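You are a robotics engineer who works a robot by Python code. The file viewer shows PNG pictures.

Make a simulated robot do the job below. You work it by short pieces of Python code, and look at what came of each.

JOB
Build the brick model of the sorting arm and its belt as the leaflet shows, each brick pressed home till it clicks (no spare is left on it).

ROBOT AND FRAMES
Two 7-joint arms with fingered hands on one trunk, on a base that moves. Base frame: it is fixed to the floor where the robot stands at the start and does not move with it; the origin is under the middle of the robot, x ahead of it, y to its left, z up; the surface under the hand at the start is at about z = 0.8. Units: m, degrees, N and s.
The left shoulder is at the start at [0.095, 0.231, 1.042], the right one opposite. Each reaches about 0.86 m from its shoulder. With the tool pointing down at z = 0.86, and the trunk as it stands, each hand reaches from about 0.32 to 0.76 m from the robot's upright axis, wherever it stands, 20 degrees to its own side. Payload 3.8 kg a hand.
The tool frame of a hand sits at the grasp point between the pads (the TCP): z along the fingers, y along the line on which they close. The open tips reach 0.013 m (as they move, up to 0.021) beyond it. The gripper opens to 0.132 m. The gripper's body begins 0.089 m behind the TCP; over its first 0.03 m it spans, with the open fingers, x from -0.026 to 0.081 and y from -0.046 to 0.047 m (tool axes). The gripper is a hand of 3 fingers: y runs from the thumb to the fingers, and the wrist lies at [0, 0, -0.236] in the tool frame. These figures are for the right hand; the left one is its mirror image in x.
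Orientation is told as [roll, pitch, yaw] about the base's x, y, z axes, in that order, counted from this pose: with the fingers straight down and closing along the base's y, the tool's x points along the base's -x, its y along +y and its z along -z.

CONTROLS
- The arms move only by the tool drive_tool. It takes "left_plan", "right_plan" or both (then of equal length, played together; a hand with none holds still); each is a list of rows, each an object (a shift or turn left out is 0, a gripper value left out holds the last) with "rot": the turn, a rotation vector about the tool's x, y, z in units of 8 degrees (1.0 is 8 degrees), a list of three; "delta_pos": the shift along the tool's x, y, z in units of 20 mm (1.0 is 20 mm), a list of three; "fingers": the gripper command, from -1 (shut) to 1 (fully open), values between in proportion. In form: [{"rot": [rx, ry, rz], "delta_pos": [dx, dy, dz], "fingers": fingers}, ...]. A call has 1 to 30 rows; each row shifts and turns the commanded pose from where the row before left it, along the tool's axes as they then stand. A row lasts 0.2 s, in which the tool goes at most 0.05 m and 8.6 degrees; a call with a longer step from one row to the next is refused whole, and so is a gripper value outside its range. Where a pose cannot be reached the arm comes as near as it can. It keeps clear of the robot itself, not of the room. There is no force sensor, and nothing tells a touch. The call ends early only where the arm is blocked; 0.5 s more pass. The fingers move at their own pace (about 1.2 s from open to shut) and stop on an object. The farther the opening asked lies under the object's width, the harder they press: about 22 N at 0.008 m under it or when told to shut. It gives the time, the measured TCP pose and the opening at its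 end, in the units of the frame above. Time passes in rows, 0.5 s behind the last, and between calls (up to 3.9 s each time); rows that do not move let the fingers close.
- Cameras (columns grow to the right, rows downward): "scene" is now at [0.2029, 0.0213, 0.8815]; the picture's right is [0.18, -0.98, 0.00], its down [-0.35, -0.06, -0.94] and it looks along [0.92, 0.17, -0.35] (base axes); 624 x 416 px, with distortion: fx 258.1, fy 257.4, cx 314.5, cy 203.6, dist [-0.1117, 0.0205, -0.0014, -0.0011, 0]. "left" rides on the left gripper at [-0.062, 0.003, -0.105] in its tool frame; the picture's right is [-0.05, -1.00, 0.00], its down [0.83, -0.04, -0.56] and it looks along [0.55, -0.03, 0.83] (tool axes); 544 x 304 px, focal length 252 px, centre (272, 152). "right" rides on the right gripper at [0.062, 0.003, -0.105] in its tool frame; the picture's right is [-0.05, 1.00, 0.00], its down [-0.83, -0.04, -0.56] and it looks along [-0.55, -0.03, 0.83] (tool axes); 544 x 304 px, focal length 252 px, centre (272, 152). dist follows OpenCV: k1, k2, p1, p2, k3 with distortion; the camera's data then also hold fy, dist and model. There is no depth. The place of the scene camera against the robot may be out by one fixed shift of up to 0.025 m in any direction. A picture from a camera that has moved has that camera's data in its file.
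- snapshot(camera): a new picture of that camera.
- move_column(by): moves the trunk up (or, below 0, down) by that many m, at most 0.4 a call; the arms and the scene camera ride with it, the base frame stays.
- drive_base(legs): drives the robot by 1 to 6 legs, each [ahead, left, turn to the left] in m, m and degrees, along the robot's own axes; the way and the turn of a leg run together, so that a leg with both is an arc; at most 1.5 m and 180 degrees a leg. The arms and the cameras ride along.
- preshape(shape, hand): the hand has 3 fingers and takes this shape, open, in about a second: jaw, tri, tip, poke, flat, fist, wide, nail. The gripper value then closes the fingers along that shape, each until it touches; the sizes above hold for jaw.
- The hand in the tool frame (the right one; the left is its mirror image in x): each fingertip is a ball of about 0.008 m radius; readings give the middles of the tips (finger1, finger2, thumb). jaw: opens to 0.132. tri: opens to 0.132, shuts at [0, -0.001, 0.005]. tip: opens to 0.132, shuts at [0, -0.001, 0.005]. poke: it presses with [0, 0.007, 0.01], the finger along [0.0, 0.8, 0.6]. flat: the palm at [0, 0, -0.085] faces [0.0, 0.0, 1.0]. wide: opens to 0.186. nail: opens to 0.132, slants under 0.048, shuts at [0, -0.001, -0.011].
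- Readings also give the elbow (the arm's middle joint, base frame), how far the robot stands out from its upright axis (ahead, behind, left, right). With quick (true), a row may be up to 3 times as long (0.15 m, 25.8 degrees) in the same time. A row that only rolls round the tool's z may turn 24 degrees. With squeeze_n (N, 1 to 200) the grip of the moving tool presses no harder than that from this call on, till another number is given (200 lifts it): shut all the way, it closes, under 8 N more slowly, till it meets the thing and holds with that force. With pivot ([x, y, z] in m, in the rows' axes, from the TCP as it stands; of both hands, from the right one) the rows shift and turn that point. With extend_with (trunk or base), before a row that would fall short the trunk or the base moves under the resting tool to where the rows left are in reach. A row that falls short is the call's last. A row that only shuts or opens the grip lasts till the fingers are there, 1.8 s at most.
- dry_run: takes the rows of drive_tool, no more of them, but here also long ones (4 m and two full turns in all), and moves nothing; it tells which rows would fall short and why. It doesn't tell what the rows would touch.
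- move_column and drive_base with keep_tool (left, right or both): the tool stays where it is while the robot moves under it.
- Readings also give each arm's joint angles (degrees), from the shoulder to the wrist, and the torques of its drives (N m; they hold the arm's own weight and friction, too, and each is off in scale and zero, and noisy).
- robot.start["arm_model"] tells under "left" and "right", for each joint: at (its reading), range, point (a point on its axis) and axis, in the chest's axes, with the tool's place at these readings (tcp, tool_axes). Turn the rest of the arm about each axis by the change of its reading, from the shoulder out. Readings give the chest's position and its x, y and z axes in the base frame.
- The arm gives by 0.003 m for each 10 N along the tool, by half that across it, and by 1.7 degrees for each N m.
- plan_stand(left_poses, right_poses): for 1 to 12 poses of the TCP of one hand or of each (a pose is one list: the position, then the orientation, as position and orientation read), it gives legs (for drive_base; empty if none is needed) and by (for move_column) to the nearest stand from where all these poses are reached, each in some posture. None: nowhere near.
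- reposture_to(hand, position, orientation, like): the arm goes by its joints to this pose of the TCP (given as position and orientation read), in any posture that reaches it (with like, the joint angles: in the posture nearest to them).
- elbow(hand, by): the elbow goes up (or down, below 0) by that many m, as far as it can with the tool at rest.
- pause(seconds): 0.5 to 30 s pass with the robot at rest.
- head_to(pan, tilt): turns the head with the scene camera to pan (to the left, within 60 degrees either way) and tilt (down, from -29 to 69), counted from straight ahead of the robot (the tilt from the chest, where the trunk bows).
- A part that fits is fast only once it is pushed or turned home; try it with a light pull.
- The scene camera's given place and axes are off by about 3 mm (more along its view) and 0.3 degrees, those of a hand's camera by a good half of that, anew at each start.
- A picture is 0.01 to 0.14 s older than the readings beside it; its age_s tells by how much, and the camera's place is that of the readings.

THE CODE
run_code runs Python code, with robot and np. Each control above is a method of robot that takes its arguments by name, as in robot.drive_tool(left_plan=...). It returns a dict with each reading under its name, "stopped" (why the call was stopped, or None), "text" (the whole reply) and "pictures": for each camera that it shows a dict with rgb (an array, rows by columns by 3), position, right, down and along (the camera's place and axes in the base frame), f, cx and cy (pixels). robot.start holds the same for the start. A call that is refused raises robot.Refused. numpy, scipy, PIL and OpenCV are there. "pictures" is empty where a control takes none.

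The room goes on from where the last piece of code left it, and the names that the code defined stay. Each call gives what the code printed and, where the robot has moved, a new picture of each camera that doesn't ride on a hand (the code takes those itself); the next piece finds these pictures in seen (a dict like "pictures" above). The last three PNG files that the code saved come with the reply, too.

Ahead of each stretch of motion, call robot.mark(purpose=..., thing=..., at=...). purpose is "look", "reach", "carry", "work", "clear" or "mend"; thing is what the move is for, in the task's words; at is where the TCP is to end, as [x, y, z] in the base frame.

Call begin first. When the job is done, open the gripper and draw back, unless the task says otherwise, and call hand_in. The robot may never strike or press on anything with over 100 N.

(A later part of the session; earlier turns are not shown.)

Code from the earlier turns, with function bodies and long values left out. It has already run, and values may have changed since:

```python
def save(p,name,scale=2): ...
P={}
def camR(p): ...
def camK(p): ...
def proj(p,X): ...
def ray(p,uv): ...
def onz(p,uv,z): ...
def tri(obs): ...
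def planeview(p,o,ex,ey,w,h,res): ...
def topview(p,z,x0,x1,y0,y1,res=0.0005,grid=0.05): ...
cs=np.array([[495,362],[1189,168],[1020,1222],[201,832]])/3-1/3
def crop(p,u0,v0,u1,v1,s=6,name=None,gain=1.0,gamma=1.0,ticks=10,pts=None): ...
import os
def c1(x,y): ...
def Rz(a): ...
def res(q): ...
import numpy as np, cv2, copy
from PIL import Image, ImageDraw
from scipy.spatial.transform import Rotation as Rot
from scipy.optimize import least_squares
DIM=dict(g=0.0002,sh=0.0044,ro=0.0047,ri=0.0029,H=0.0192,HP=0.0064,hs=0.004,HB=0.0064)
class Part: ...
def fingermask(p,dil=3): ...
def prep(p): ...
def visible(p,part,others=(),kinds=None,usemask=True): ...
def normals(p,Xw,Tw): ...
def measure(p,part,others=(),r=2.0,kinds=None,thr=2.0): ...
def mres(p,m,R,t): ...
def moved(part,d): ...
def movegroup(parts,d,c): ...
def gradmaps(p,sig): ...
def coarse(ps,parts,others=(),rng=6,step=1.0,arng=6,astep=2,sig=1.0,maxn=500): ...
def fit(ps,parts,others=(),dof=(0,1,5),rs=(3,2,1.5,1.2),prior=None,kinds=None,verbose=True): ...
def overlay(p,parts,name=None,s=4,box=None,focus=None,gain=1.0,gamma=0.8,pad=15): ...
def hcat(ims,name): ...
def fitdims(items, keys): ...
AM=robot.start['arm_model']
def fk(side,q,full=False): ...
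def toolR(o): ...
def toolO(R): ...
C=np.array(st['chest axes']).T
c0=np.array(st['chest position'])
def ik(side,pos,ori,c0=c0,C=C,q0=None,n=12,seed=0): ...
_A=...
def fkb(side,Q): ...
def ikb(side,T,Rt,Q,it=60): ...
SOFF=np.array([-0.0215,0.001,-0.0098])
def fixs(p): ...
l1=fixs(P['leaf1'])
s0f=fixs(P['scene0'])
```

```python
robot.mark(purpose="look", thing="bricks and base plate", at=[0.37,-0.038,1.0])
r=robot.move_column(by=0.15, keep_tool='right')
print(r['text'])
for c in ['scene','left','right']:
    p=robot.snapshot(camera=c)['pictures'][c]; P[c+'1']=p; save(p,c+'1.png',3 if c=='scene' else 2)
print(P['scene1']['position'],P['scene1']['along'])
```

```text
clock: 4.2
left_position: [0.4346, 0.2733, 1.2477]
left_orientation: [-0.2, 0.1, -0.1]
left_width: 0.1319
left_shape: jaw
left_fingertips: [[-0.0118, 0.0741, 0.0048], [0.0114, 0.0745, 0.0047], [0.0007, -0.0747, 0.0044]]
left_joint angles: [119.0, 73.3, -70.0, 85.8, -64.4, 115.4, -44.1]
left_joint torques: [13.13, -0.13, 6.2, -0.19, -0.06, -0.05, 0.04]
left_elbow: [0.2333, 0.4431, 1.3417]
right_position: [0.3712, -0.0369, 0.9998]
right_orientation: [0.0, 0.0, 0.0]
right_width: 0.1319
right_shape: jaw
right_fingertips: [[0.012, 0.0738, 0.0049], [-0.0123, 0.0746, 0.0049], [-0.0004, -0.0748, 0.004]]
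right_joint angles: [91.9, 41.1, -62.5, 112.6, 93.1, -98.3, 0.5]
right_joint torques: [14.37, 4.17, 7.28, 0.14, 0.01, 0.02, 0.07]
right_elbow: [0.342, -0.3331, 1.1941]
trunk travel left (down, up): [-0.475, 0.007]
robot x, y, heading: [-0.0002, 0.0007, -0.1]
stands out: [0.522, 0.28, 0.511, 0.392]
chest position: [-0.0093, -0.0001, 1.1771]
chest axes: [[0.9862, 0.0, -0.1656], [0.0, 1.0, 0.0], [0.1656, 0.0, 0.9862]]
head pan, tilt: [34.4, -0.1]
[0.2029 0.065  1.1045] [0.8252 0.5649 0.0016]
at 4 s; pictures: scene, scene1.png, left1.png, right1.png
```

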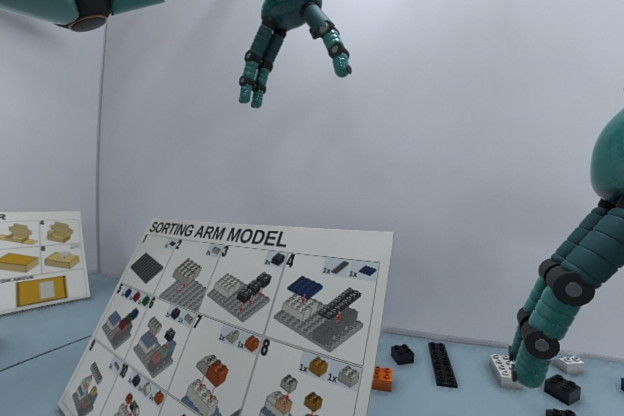

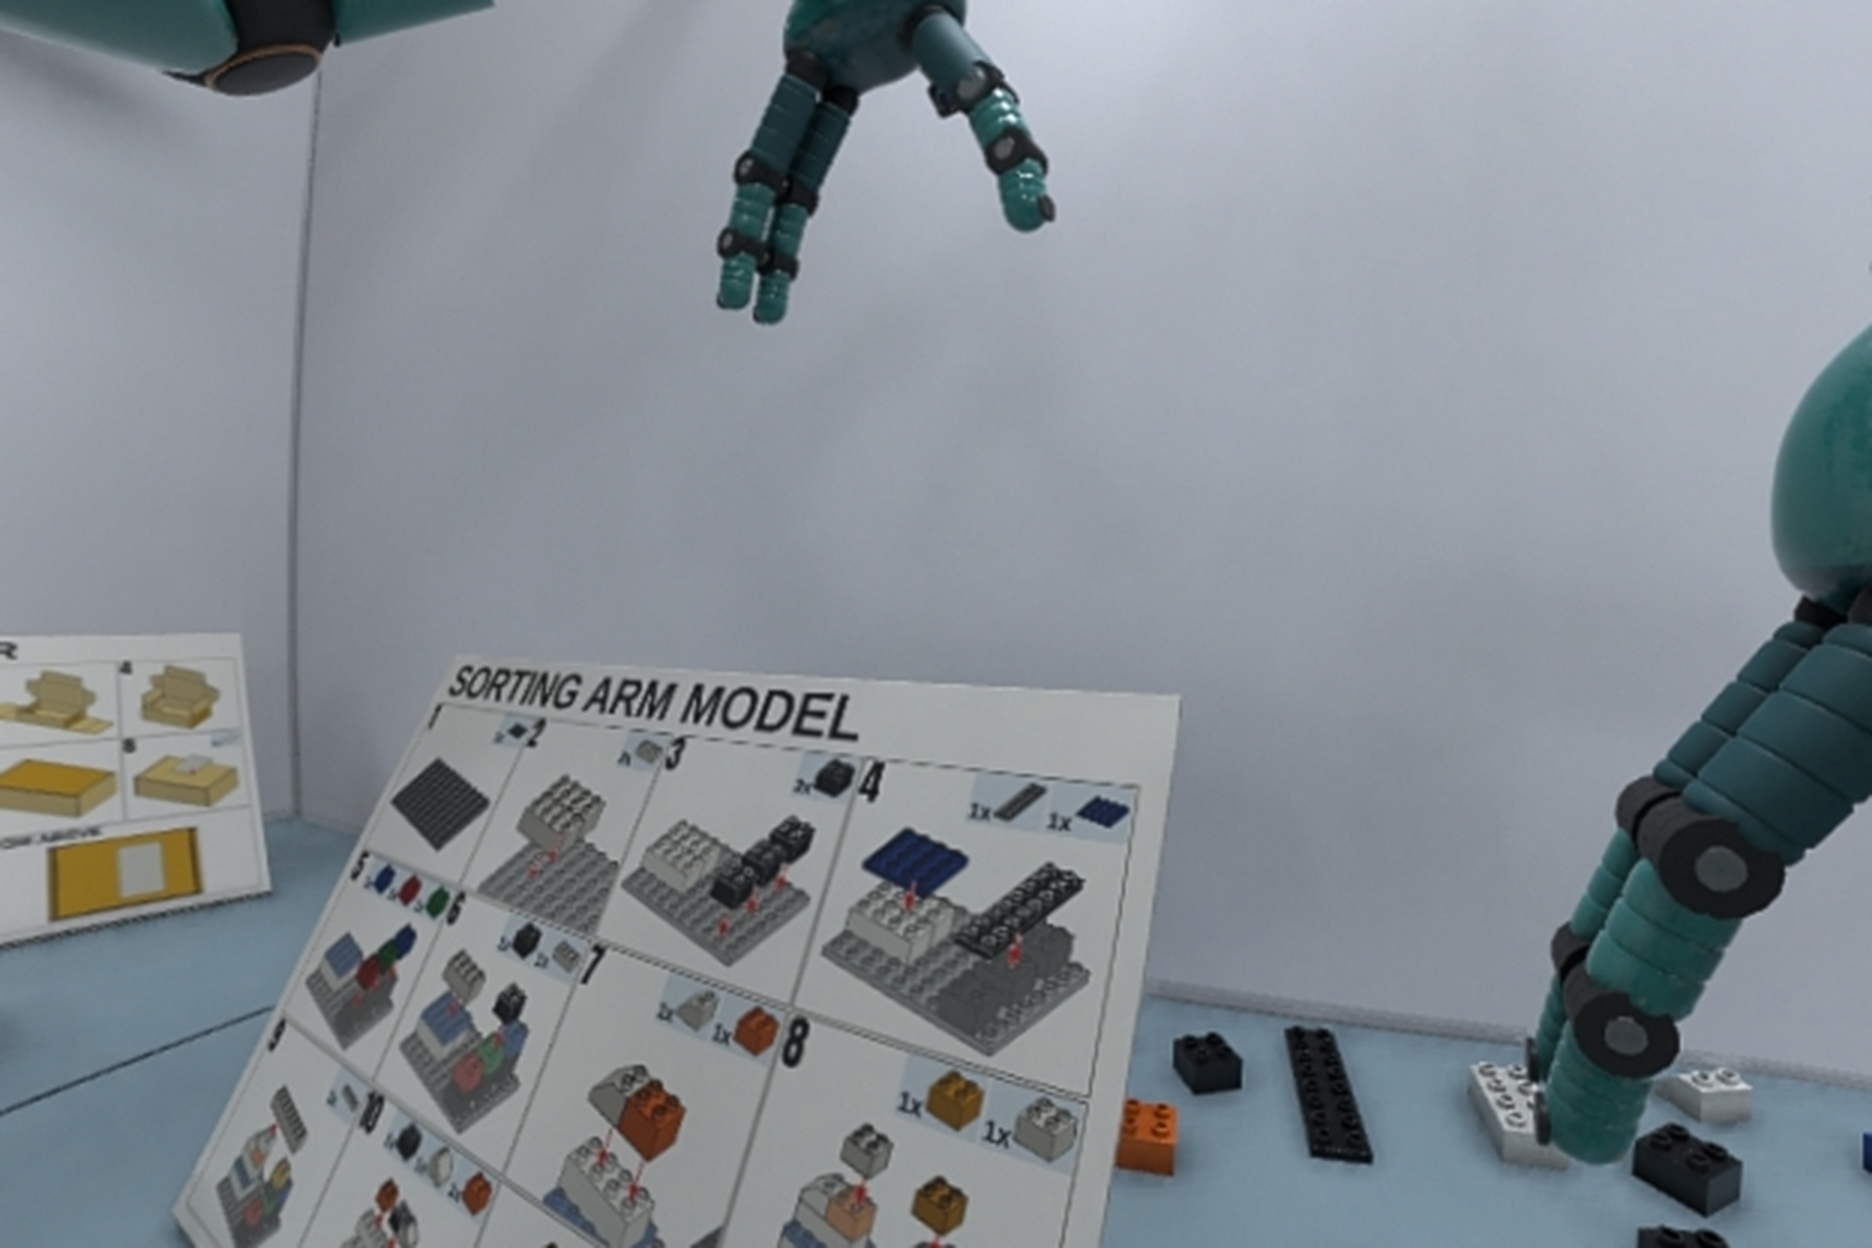

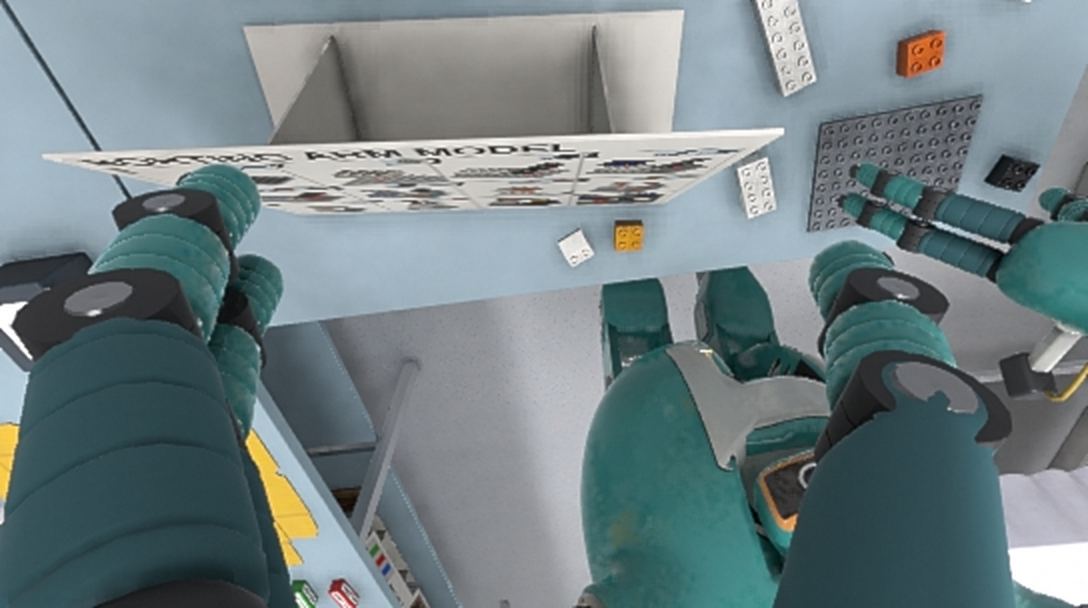

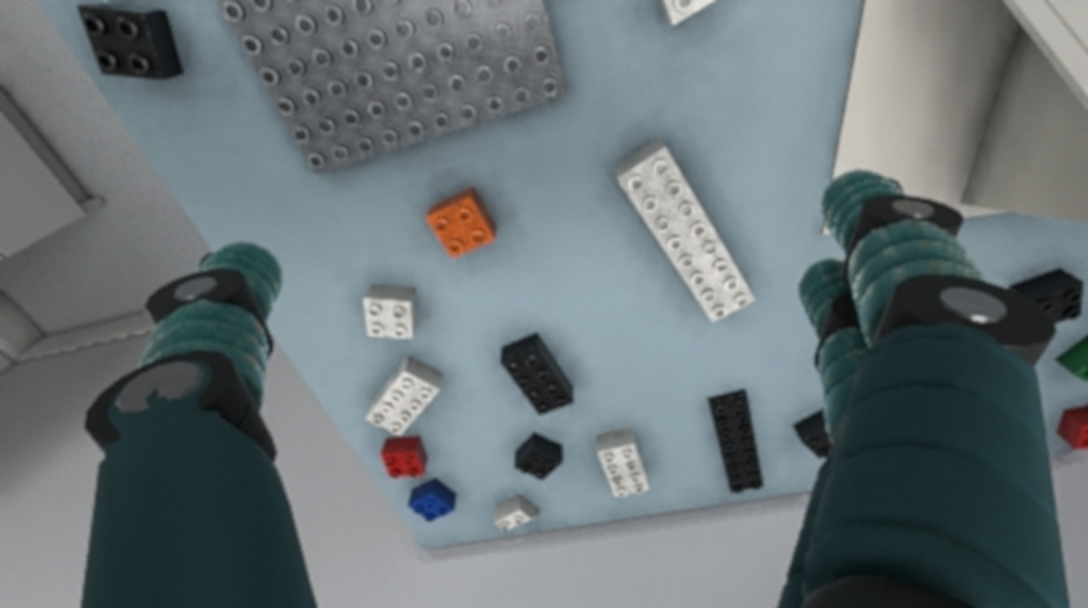

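```python
s1=fixs(P['scene1'])
TR,e=tri([(l1,cs[1]),(s1,np.array([1181,696])/3-1/3)]); print(TR,e)
TL,e=tri([(l1,cs[0]),(s1,np.array([458,655])/3-1/3),(P['left1'],np.array([21,78]))]); print(TL,e)
BR=np.array([0.2765,0.1275,0.802])
ex=(TR-TL); Wd=np.linalg.norm(ex); ex/=Wd; ey=BR-TR; Hd=np.linalg.norm(ey); ey/=Hd; print(Wd,Hd,ex@ey)
im=planeview(s1,TL,ex,ey,Wd,0.22,0.0002)
Image.fromarray(np.clip(im*1.5,0,255).astype(np.uint8)).save('leafr.png')
print(os.getcwd())
```

```text
[0.42083654 0.14016436 1.06861183] [array([ 0., -0.]), array([-0.1, -0. ])]
[0.3862533  0.55706704 1.06818602] [array([1.5, 1.6]), array([1.8, 0.5]), array([-1.5,  5.7])]
0.41833483000352073 0.30343910542079183 0.001375871825410637
/workdir/runs/start0
at 4 s; pictures: none, as the robot has not moved
```

View /workdir/runs/start0/leafr.png

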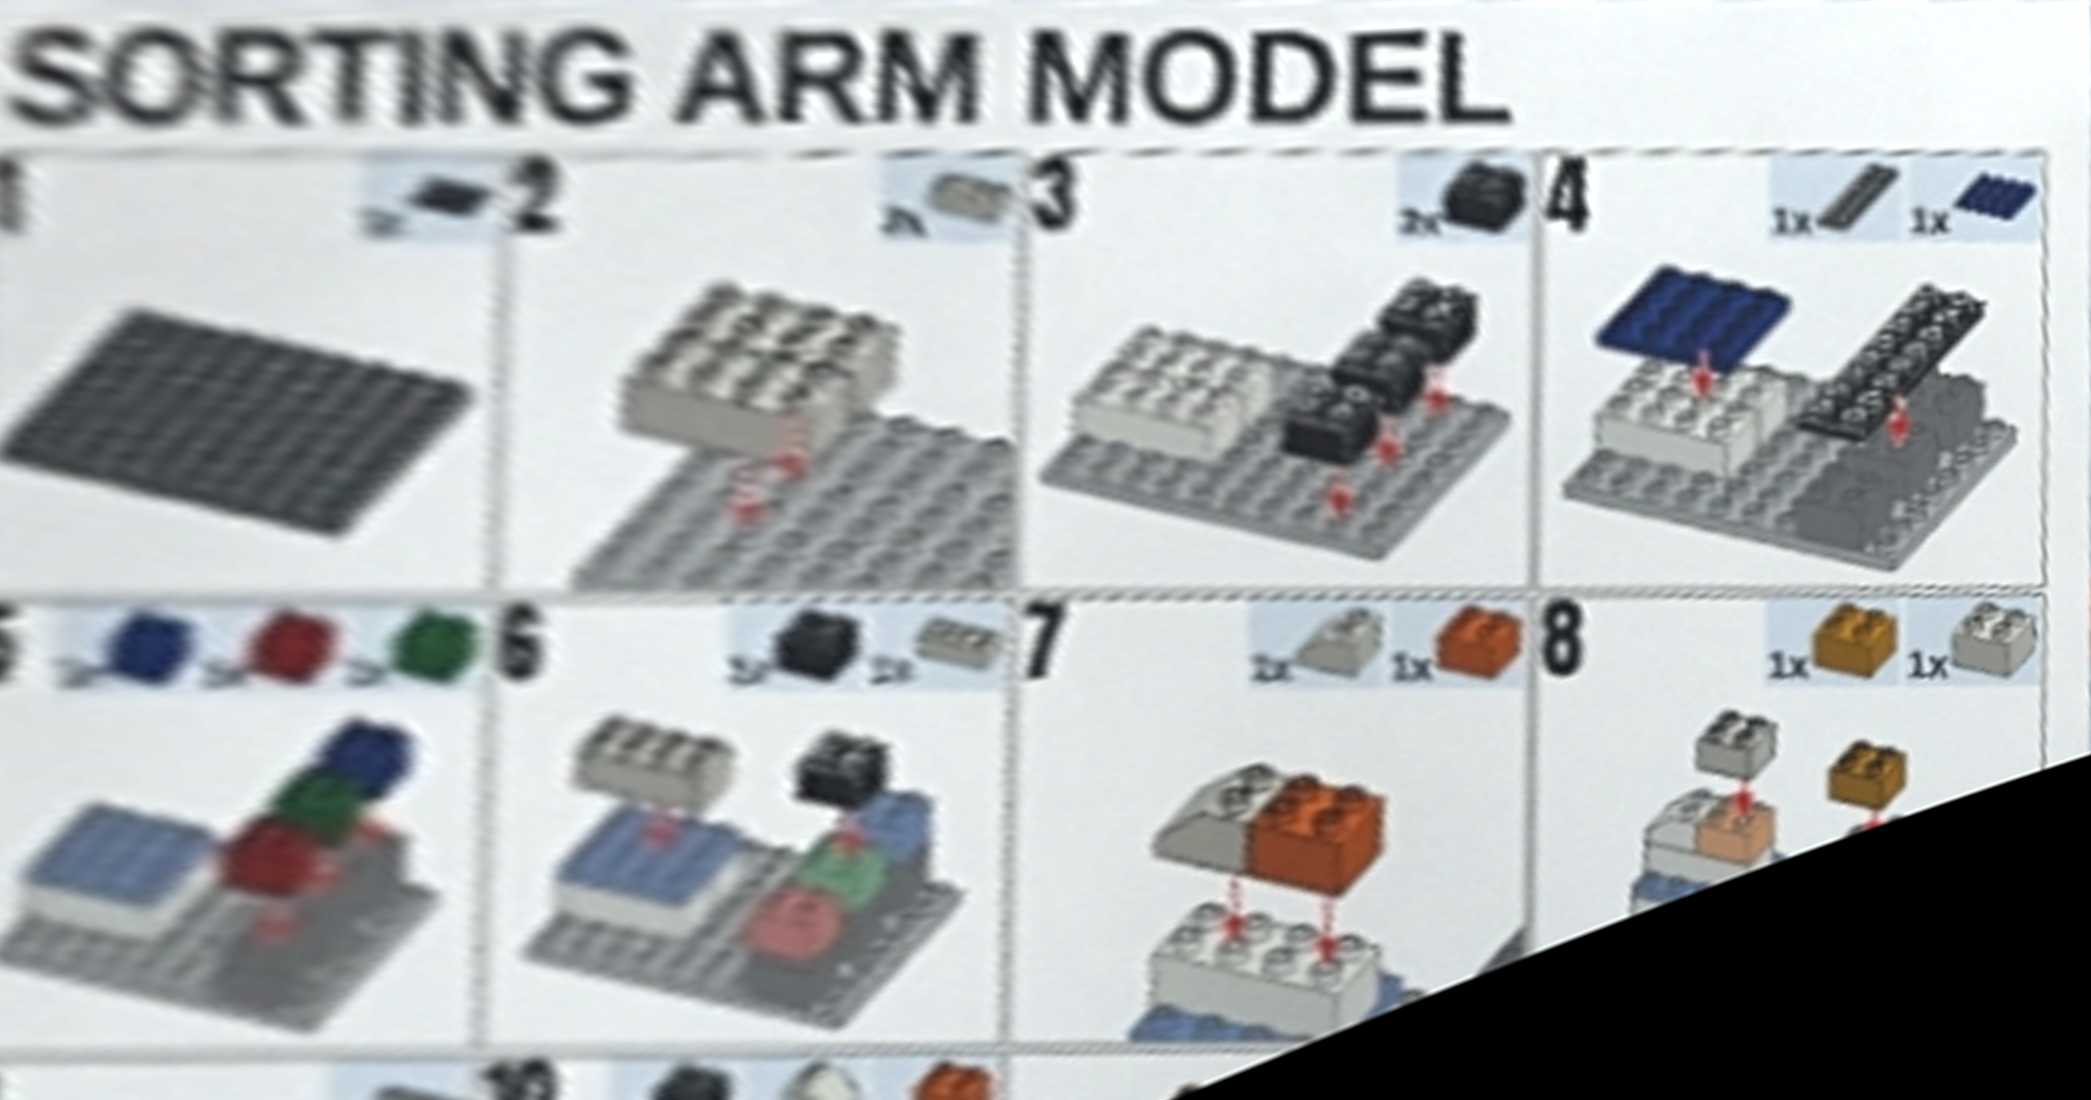

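```python
robot.mark(purpose="look", thing="base plate and bricks", at=[0.371,-0.037,1.0])
r=robot.head_to(pan=-20, tilt=45)
print(r['head pan, tilt'], r['stopped'])
p=robot.snapshot(camera='scene')['pictures']['scene']; P['scene2']=p; save(p,'scene2.png',3); print(p['position'],p['along'])
s2=fixs(p)
topview(s2,0.8,0.18,0.85,-0.36,0.3,0.0005).save('tr.png')
```

```text
[-19.9, 44.9] None
[ 0.2012 -0.0338  1.0158] [ 0.6657 -0.2411 -0.7062]
at 6 s; pictures: scene, scene2.png, tr.png
```

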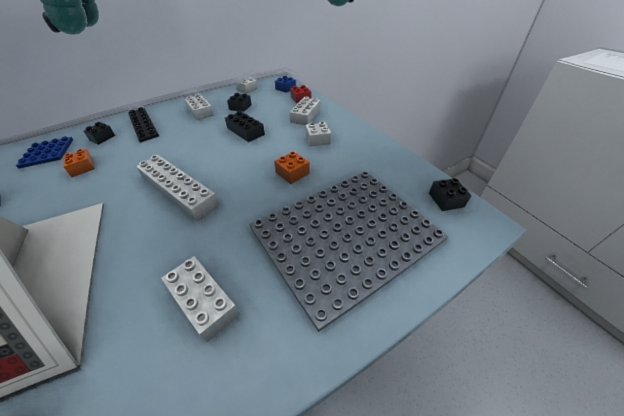

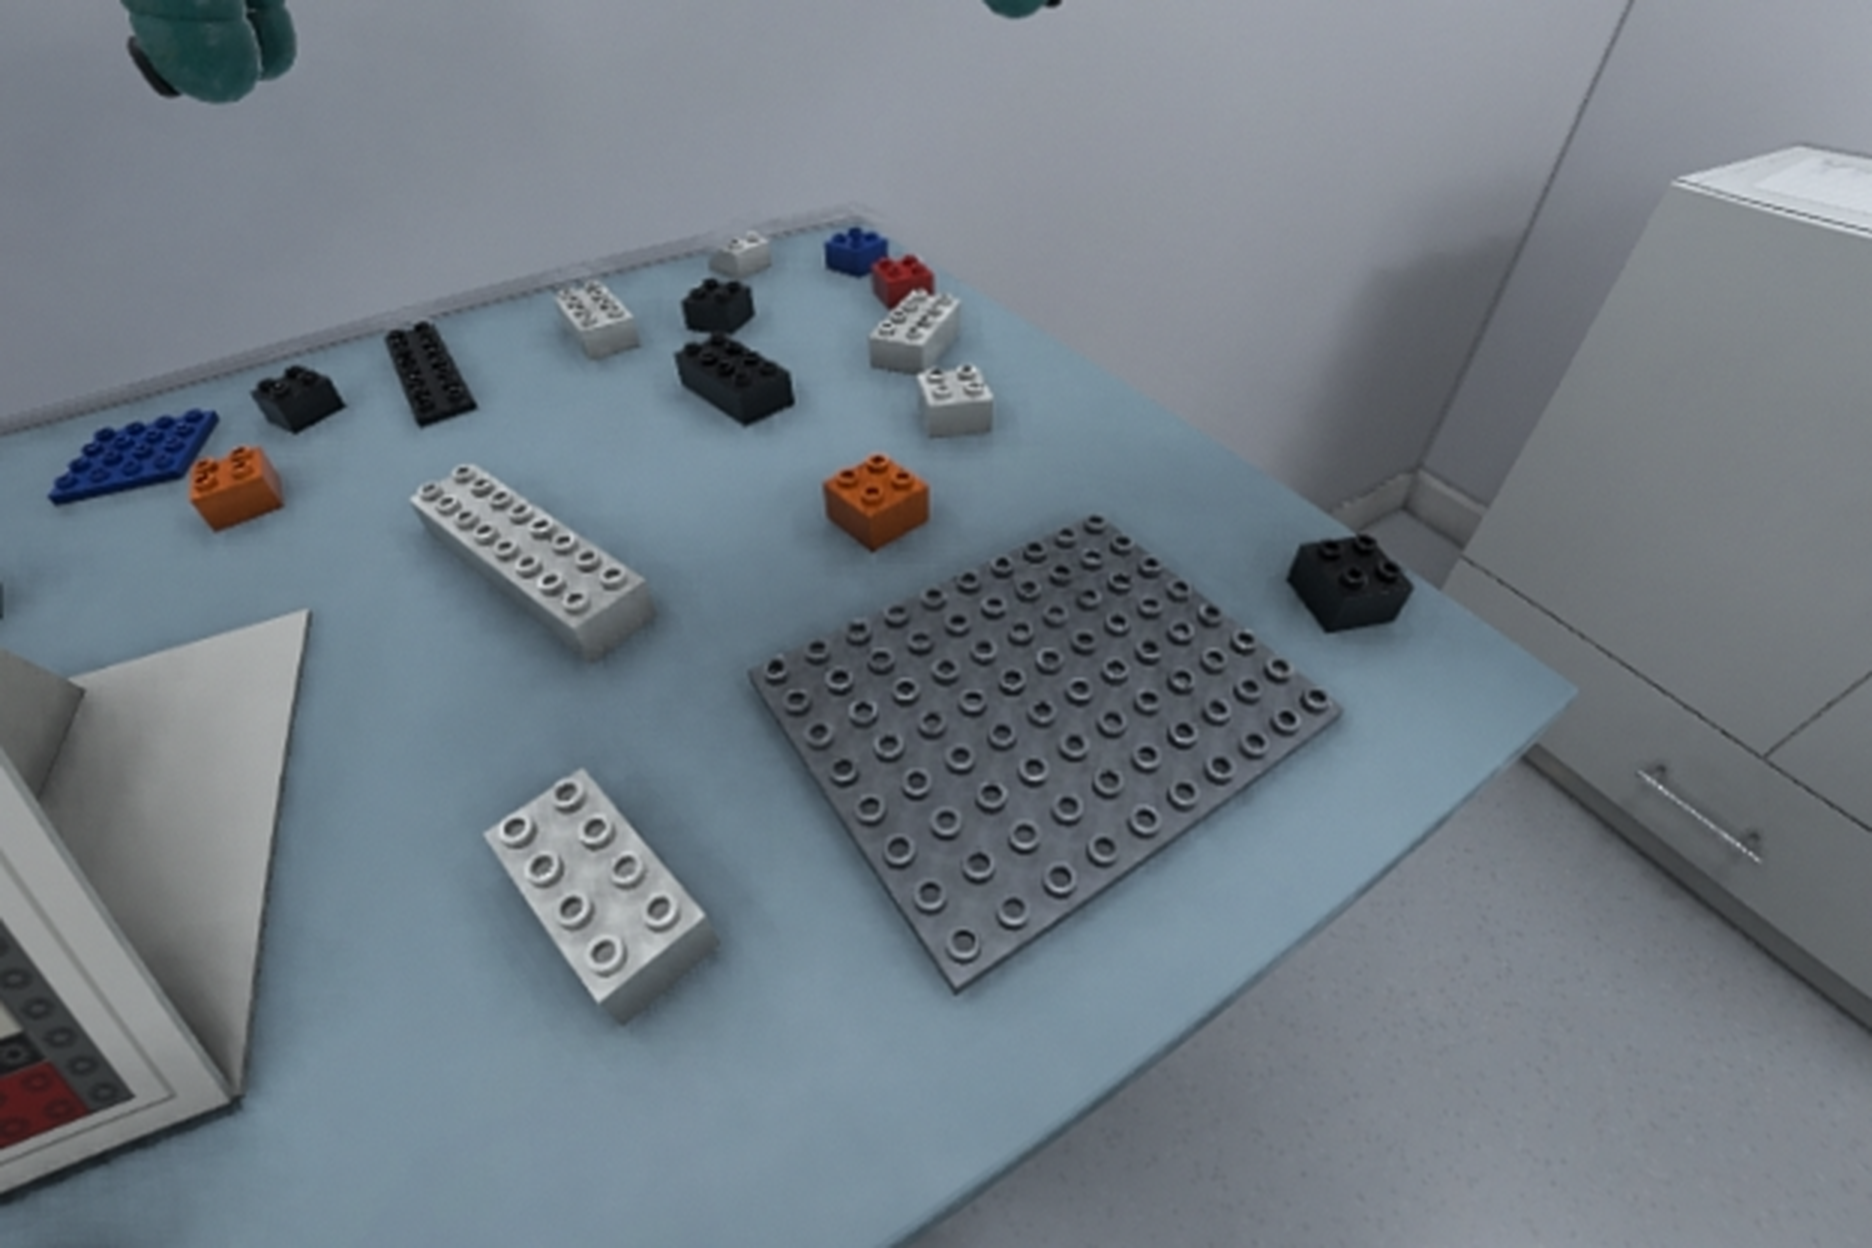

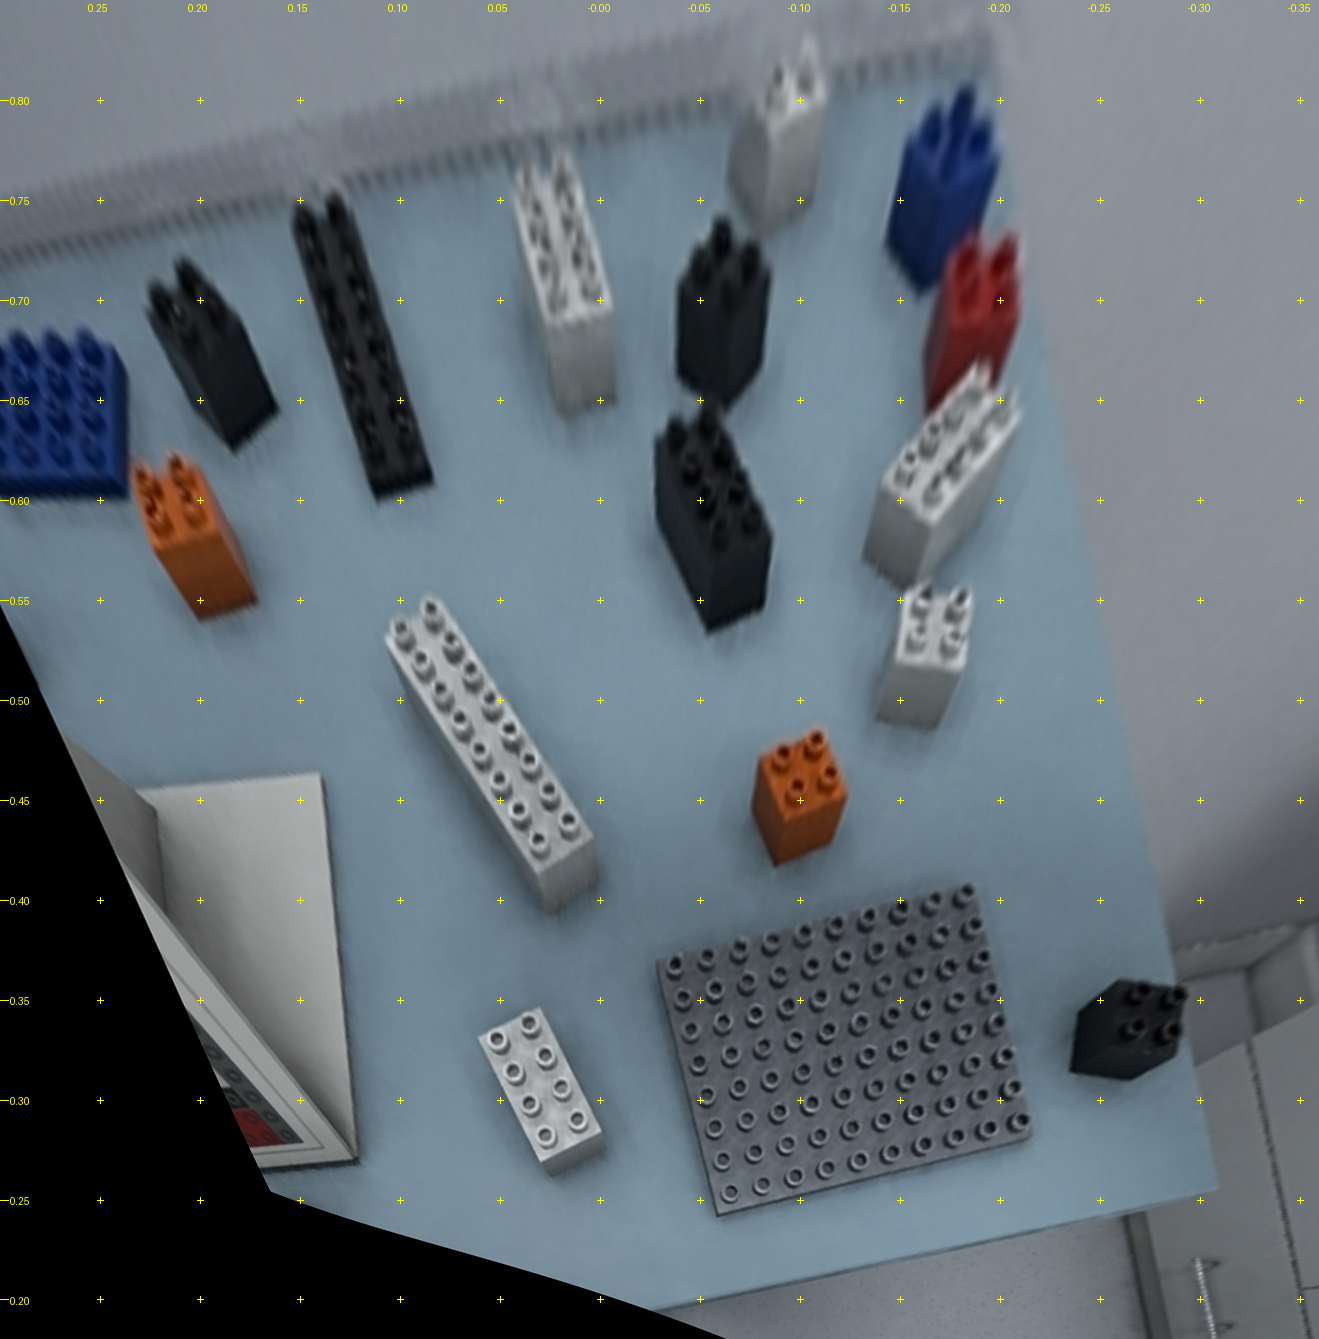

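```python
b=coarse([s2],[Part('base',8,10,'B',(0.324,-0.118,0.8),13.8)],arng=2,astep=1); b=fit([s2],b,dof=range(6))
init=dict(wA=(4,2,'b',0.299,0.026,26.5),wB=(4,2,'b',0.590,-0.166,-43),wC=(4,2,'b',0.675,0.014,13),k1=(2,2,'b',0.327,-0.252,-3),k2=(2,2,'b',0.666,-0.06,38),k3=(2,2,'b',0.648,0.186,42),
 kp=(8,2,'p',0.665,0.117,17),bp=(4,4,'p',0.634,0.268,0),red=(2,2,'b',0.66,-0.179,-1),blue=(2,2,'b',0.724,-0.164,35),s2=(2,2,'s',0.753,-0.085,125),o1=(2,2,'b',0.437,-0.098,23),o2=(2,2,'b',0.56,0.19,17),
 w22=(2,2,'b',0.505,-0.155,-6),w28=(8,2,'b',0.458,0.046,32),k24=(4,2,'b',0.57,-0.056,24))
L={}
for k,(nx,ny,kind,x,y,a) in init.items():
    q=coarse([s2],[Part(k,nx,ny,kind,(x,y,0.8),a)],rng=8,arng=8,sig=0.7); L[k]=fit([s2],q,rs=(1.5,1.2,1))[0]
overlay(s2,list(L.values())+b,'c1.png',4,box=[0,60,480,350])
r1=P['right1']
for k in ['wB','wC','k1','k2','kp','red','blue','s2','o1','w22','w28']:
    q=coarse([r1],[L[k]],rng=6,arng=6,sig=0.7); fit([r1],q,rs=(1.5,1.2,1))
```

```text
fit base t=[ 0.3231 -0.1205  0.7984] yaw=13.89 tilt=[-0.23 -0.13] n=3116/3264 rms=0.22 sd [0.06 0.04 0.09 0.05 0.06 0.03]
 fit wA t=[0.296  0.0244 0.8   ] yaw=26.62 tilt=[0. 0.] n=409/411 rms=0.22 sd [0.05 0.05 0.13]
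 fit wB t=[ 0.5843 -0.162   0.8   ] yaw=-39.31 tilt=[0. 0.] n=404/423 rms=0.31 sd [0.22 0.16 0.31]
 fit wC t=[0.6746 0.0145 0.8   ] yaw=15.01 tilt=[0. 0.] n=400/419 rms=0.31 sd [0.31 0.13 0.31]
 fit k1 t=[ 0.3264 -0.2513  0.8   ] yaw=-7.89 tilt=[0. 0.] n=239/249 rms=0.39 sd [0.16 0.16 0.66]
 fit k2 t=[ 0.6647 -0.0593  0.8   ] yaw=54.56 tilt=[0. 0.] n=230/243 rms=0.43 sd [0.44 0.23 1.17]
 fit k3 t=[0.6451 0.1821 0.8   ] yaw=40.96 tilt=[0. 0.] n=218/241 rms=0.40 sd [0.37 0.25 0.8 ]
 fit kp t=[0.6575 0.114  0.8   ] yaw=17.04 tilt=[0. 0.] n=612/687 rms=0.35 sd [0.23 0.11 0.15]
 fit bp t=[0.6306 0.2667 0.8   ] yaw=0.16 tilt=[0. 0.] n=674/721 rms=0.31 sd [0.18 0.12 0.3 ]
 fit red t=[ 0.6572 -0.1765  0.8   ] yaw=1.96 tilt=[0. 0.] n=221/243 rms=0.34 sd [0.44 0.19 1.  ]
 fit blue t=[ 0.7215 -0.1633  0.8   ] yaw=30.08 tilt=[0. 0.] n=233/243 rms=0.38 sd [0.51 0.26 1.59]
 fit s2 t=[ 0.7442 -0.0827  0.8   ] yaw=125.99 tilt=[0. 0.] n=149/176 rms=0.41 sd [0.64 0.34 1.66]
 fit o1 t=[ 0.436  -0.0952  0.8   ] yaw=21.89 tilt=[0. 0.] n=244/250 rms=0.35 sd [0.16 0.11 0.58]
 fit o2 t=[0.5576 0.1895 0.8   ] yaw=17.18 tilt=[0. 0.] n=227/245 rms=0.31 sd [0.24 0.16 0.61]
 fit w22 t=[ 0.5016 -0.1544  0.8   ] yaw=-8.29 tilt=[0. 0.] n=239/247 rms=0.28 sd [0.23 0.12 0.57]
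 fit w28 t=[0.4532 0.0476 0.8   ] yaw=33.05 tilt=[0. 0.] n=804/827 rms=0.27 sd [0.09 0.06 0.07]
 fit k24 t=[ 0.5668 -0.0545  0.8   ] yaw=23.59 tilt=[0. 0.] n=408/432 rms=0.33 sd [0.23 0.13 0.36]
 fit wB t=[ 0.5881 -0.1611  0.8   ] yaw=-40.31 tilt=[0. 0.] n=405/446 rms=0.35 sd [0.14 0.12 0.3 ]
 fit wC t=[0.6782 0.016  0.8   ] yaw=14.31 tilt=[0. 0.] n=418/445 rms=0.37 sd [0.19 0.12 0.3 ]
 fit k1 t=[ 0.3293 -0.2501  0.8   ] yaw=-9.42 tilt=[0. 0.] n=200/233 rms=0.44 sd [0.09 0.11 0.43]
 fit k2 t=[ 0.6646 -0.0583  0.8   ] yaw=52.77 tilt=[0. 0.] n=186/255 rms=0.41 sd [0.28 0.24 1.15]
 fit kp t=[0.6622 0.1166 0.8   ] yaw=16.76 tilt=[0. 0.] n=618/808 rms=0.45 sd [0.19 0.12 0.16]
 fit red t=[ 0.6598 -0.1754  0.8   ] yaw=-0.09 tilt=[0. 0.] n=218/254 rms=0.40 sd [0.27 0.19 0.97]
 fit blue t=[ 0.7224 -0.1625  0.8   ] yaw=33.07 tilt=[0. 0.] n=202/249 rms=0.42 sd [0.27 0.24 1.29]
 fit s2 t=[ 0.7502 -0.0826  0.8   ] yaw=119.37 tilt=[0. 0.] n=130/181 rms=0.42 sd [0.47 0.32 2.  ]
 fit o1 t=[ 0.4402 -0.0931  0.8   ] yaw=22.61 tilt=[0. 0.] n=234/260 rms=0.36 sd [0.11 0.12 0.5 ]
 fit w22 t=[ 0.5059 -0.153   0.8   ] yaw=-9.55 tilt=[0. 0.] n=241/261 rms=0.37 sd [0.15 0.12 0.57]
 fit w28 t=[0.4582 0.051  0.8   ] yaw=32.91 tilt=[0. 0.] n=654/759 rms=0.29 sd [0.08 0.06 0.08]
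at 6 s; pictures: c1.png
```

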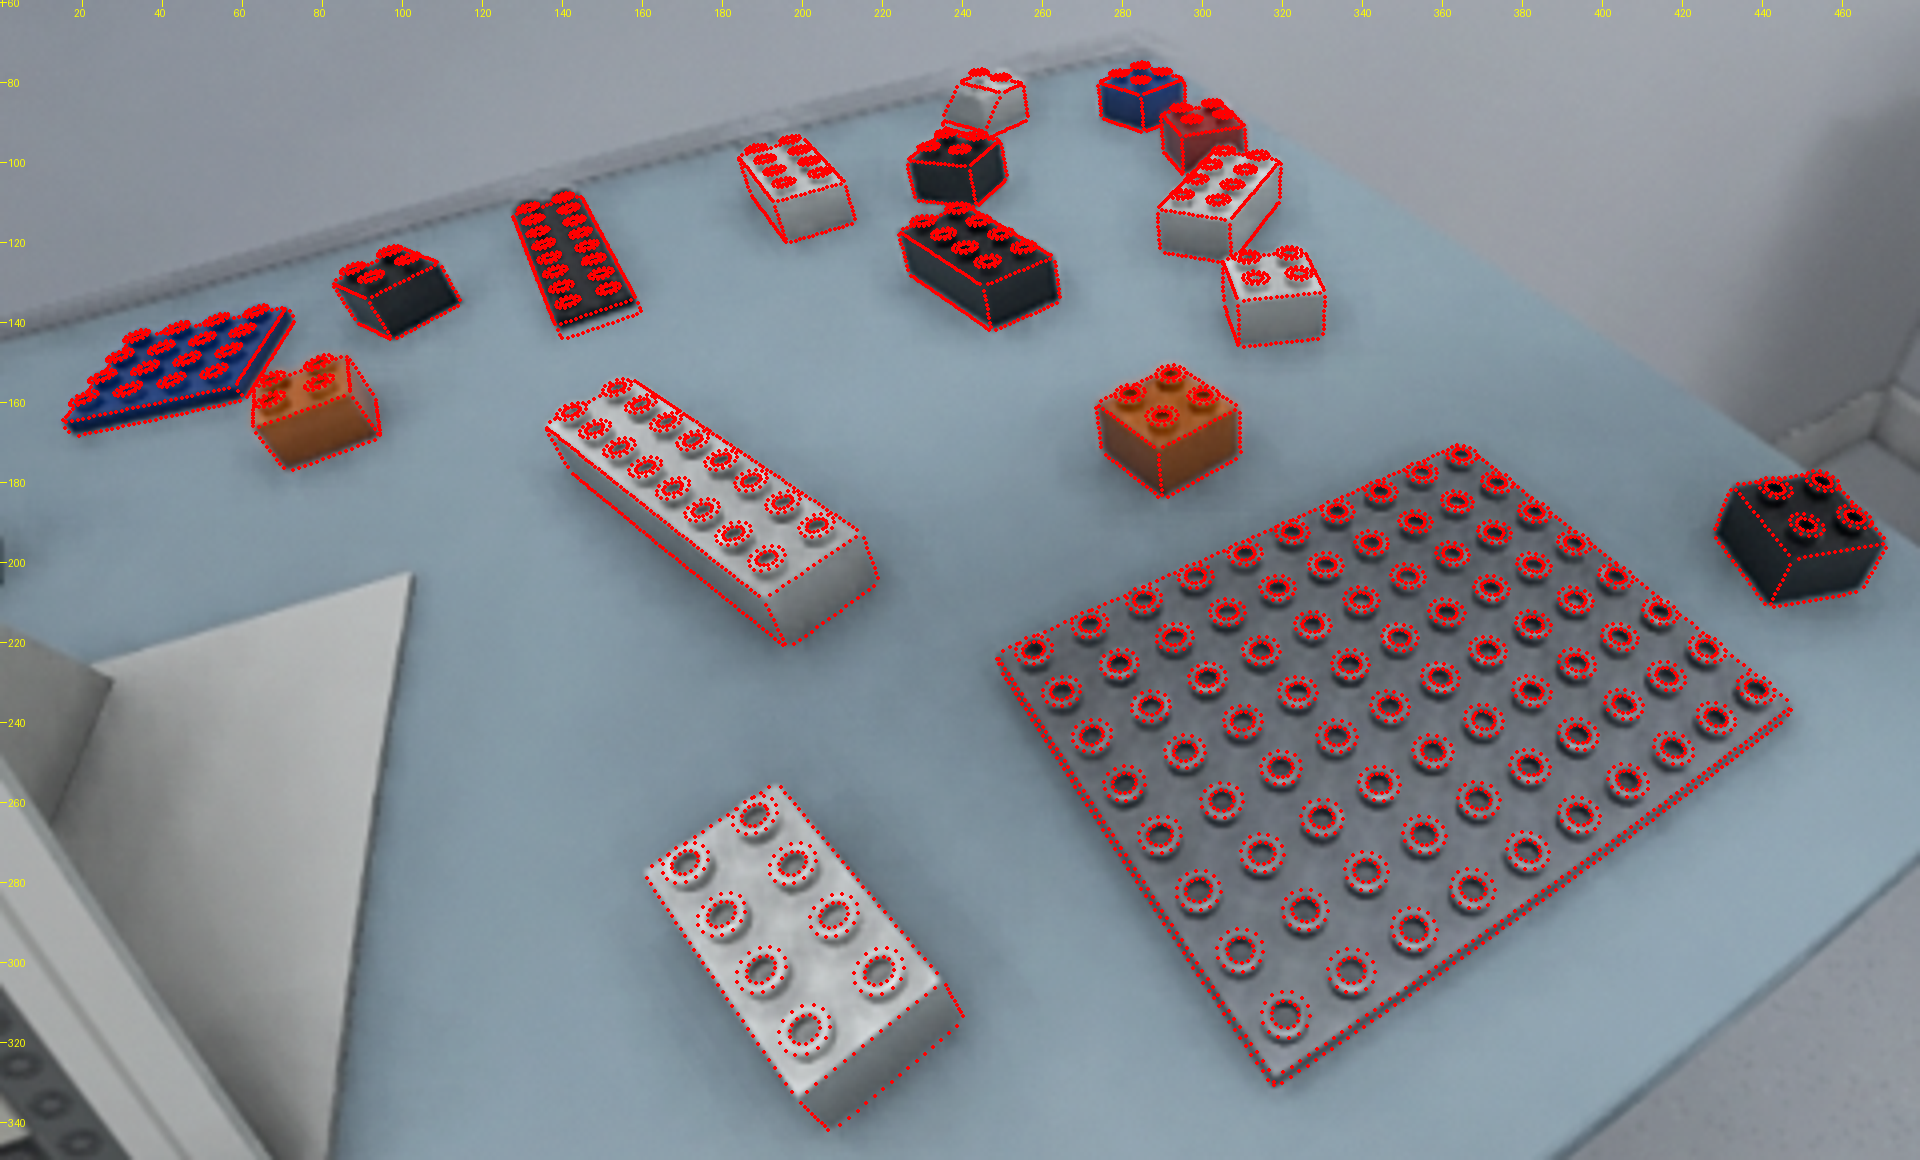

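```python
lib2=r'''
from scipy.spatial.transform import Slerp
def fcmd(w): return float(np.clip(w/0.132*2-1,-1,1))
def asR(o):
    if np.isscalar(o): return toolR([0,0,o])
    o=np.asarray(o,float); return o if o.shape==(3,3) else toolR(o)
def dense(start,wps,blend):
    # wps: (pos, ori or None, width or None); ori/width None are spread between given ones
    P_=[np.array(start[0],float)]+[np.array(w[0],float) for w in wps]
    pts=[P_[0]]; mark=[0]
    for i in range(1,len(P_)):
        if i<len(P_)-1:
            a,b=P_[i-1]-P_[i],P_[i+1]-P_[i]; la,lb=np.linalg.norm(a)+1e-12,np.linalg.norm(b)+1e-12
            bl=wps[i-1][3] if len(wps[i-1])>3 else blend
            A=P_[i]+a/la*min(bl,la*0.5); B=P_[i]+b/lb*min(bl,lb*0.5)
            pts+=list(np.linspace(pts[-1],A,41)[1:]); t=np.linspace(0,1,21)[1:,None]
            pts+=list((1-t)**2*A+2*t*(1-t)*P_[i]+t*t*B); mark.append(len(pts)-11)
        else:
            pts+=list(np.linspace(pts[-1],P_[i],41)[1:]); mark.append(len(pts)-1)
    pts=np.array(pts); s=np.r_[0,np.cumsum(np.linalg.norm(np.diff(pts,axis=0),axis=1)+1e-7)]
    ks=[0]+[s[m] for m,w in zip(mark[1:],wps) if w[1] is not None]; Rs=[start[1]]+[asR(w[1]) for w in wps if w[1] is not None]
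    if ks[-1]<s[-1]: ks.append(s[-1]); Rs.append(Rs[-1])
    sl=Slerp(ks,Rot.from_matrix(np.array(Rs)))
    kw=[0]+[s[m] for m,w in zip(mark[1:],wps) if len(w)>2 and w[2] is not None]; ws=[start[2]]+[w[2] for w in wps if len(w)>2 and w[2] is not None]
    return pts,s,sl,(kw,ws)
def poses(start,wps,v=0.042,wv=8.0,acc=0.45,blend=0.04,n=None,vend=0.0):
    pts,s,sl,(kw,ws)=dense(start,wps,blend); Rr=sl(s)
    da=np.degrees((Rr[:-1].inv()*Rr[1:]).magnitude()); c=np.maximum(np.diff(s)/v,da/wv)+1e-9; u=np.r_[0,np.cumsum(c)]
    um=0.5*(u[1:]+u[:-1]); sp=np.minimum(1,np.minimum(np.sqrt(2*acc*um+0.01),np.sqrt(2*acc*0.6*(u[-1]-um)+0.01)))
    T=np.r_[0,np.cumsum(c/sp)]; N=max(1,int(np.ceil(T[-1]))) if n is None else max(n,int(np.ceil(T[-1])))
    ss=np.clip(np.interp(np.arange(1,N+1)/N*T[-1],T,s),0,s[-1])
    return [(np.array([np.interp(x,s,pts[:,k]) for k in range(3)]),sl(x).as_matrix(),float(np.interp(x,kw,ws))) for x in ss]
def torows(start,ps):
    rows=[]; p,R,w=start
    for q,Q,w2 in ps:
        row={'delta_pos':[float(x) for x in R.T@(q-p)/0.02],'rot':[float(x) for x in np.degrees(Rot.from_matrix(R.T@Q).as_rotvec())/8]}
        if abs(w2-w)>1e-6: row['fingers']=fcmd(w2)
        rows.append(row); p,R,w=q,Q,w2
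    return rows
def meas(side,r=None):
    r=r or S['r']; return np.array(r[side+'_position']),toolR(r[side+'_orientation'])
def show(side):
    r=S['r']; p,R=meas(side); c=CMD[side]
    print(side,'t=%.1f'%r['clock'],'pos',r[side+'_position'],'ori',r[side+'_orientation'],'w',r[side+'_width'],'| meas-cmd mm',np.round((p-c[0])*1e3,1),'deg',np.round(np.degrees(Rot.from_matrix(R@c[1].T).as_rotvec()),1),'| elbow',r[side+'_elbow'],'q',r[side+'_joint angles'],('STOPPED '+str(r['stopped'])) if r['stopped'] else '')
def run(left=None,right=None,dry=False,quiet=False,**kw):
    pl={k:list(v) for k,v in (('left',left),('right',right)) if v is not None}; N=max(len(v) for v in pl.values())
    for k in pl: pl[k]+= [pl[k][-1]]*(N-len(pl[k]))
    if dry:
        if N>30: pl={k:[v[int(round(i))] for i in np.linspace(0,N-1,30)] for k,v in pl.items()}
        r=robot.dry_run(**{k+'_plan':torows(CMD[k],v) for k,v in pl.items()}); print('dry N=%d:'%N,r['text']); return r
    for a in range(0,N,30):
        r=robot.drive_tool(**{k+'_plan':torows(CMD[k],v[a:a+30]) for k,v in pl.items()},**kw); S['r']=r
        for k,v in pl.items(): CMD[k]=v[a:a+30][-1]
        LOG.append((dict(CMD),{k:v for k,v in r.items() if k!='pictures'}))
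        if not quiet or r['stopped']:
            for k in pl: show(k)
        if r['stopped'] or 'short' in r['text']:
            print(r['text']); raise RuntimeError('stopped')
    return r
def go(side,wps,dry=False,call={},**kw): return run(**{side:poses(CMD[side],wps,**kw)},dry=dry,**call)
def sync(side):
    p,R=meas(side); CMD[side]=(p,R,CMD[side][2] if side in CMD else S['r'][side+'_width'])
'''
open('lib2.py','w').write(lib2); exec(lib2)
S={'r':r}; CMD={}; LOG=[]; sync('left'); sync('right'); CMD['left']=CMD['left'][:2]+(0.132,); CMD['right']=CMD['right'][:2]+(0.132,)
go('right',[([0.298,0.026,0.88],-63.4,0.086),([0.298,0.026,0.8185],None,None),([0.298,0.026,0.87],-63.4),([0.33,-0.068,0.87],13.9),([0.33,-0.068,0.82],13.9)],dry=True)
```

```text
dry N=23: every row is in reach
right fingertips at the last pose, as now bent (base frame): [[0.3, 0.001, 0.815], [0.324, 0.007, 0.815], [0.348, -0.141, 0.816]]
at 6 s; pictures: scene
```

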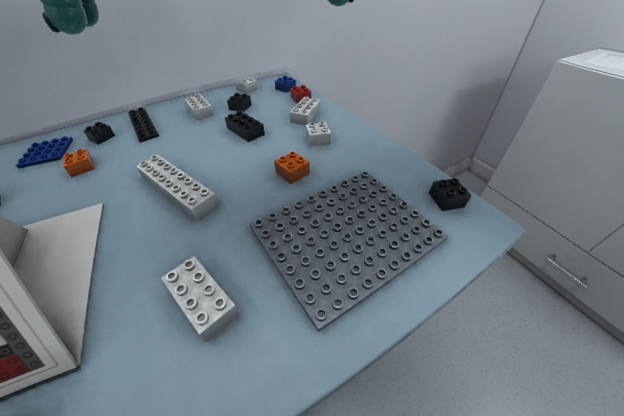

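```python
def snap(c):
    r=robot.snapshot(camera=c); p=dict(r['pictures'][c]); p['cam']=c; p['read']={k:v for k,v in S['r'].items() if k!='pictures'}
    PICS.append(p); return p
PICS=[]
robot.mark(purpose="reach", thing="white 2x4 brick (step 2)", at=[0.298,0.026,0.8185])
go('right',[([0.305,0.018,0.92],None,None),([0.298,0.026,0.865],-63.4,0.088)])
print(S['r']['right_fingertips'],S['r']['chest position'])
ph=snap('right'); ps=snap('scene')
q=coarse([ph],[L['wA']]); q=fit([ph],q); fit([ph],q,dof=(0,1,2,5))
overlay(ph,q,'c1.png',3,box=[0,0,544,304])
```

```text
right t=8.5 pos [0.2973, 0.0275, 0.8638] ori [-0.1, 0.1, -63.6] w 0.0865 | meas-cmd mm [-0.7  1.5 -1.2] deg [ 0.   0.1 -0.2] | elbow [0.3413, -0.2676, 1.0992] q [80.3, 25.6, -75.0, 114.5, 74.0, -91.5, 77.2] 
[[0.0117, 0.0493, 0.005], [-0.0119, 0.0501, 0.0042], [0.0007, -0.0517, 0.0053]] [-0.0106, 0.0005, 1.1789]
 fit wA t=[0.3002 0.0292 0.8   ] yaw=26.35 tilt=[0. 0.] n=403/428 rms=0.20 sd [0.04 0.03 0.1 ]
 fit wA t=[0.3003 0.0291 0.7996] yaw=26.34 tilt=[0. 0.] n=403/428 rms=0.20 sd [0.05 0.07 0.19 0.1 ]
at 8 s; pictures: scene, c1.png
```

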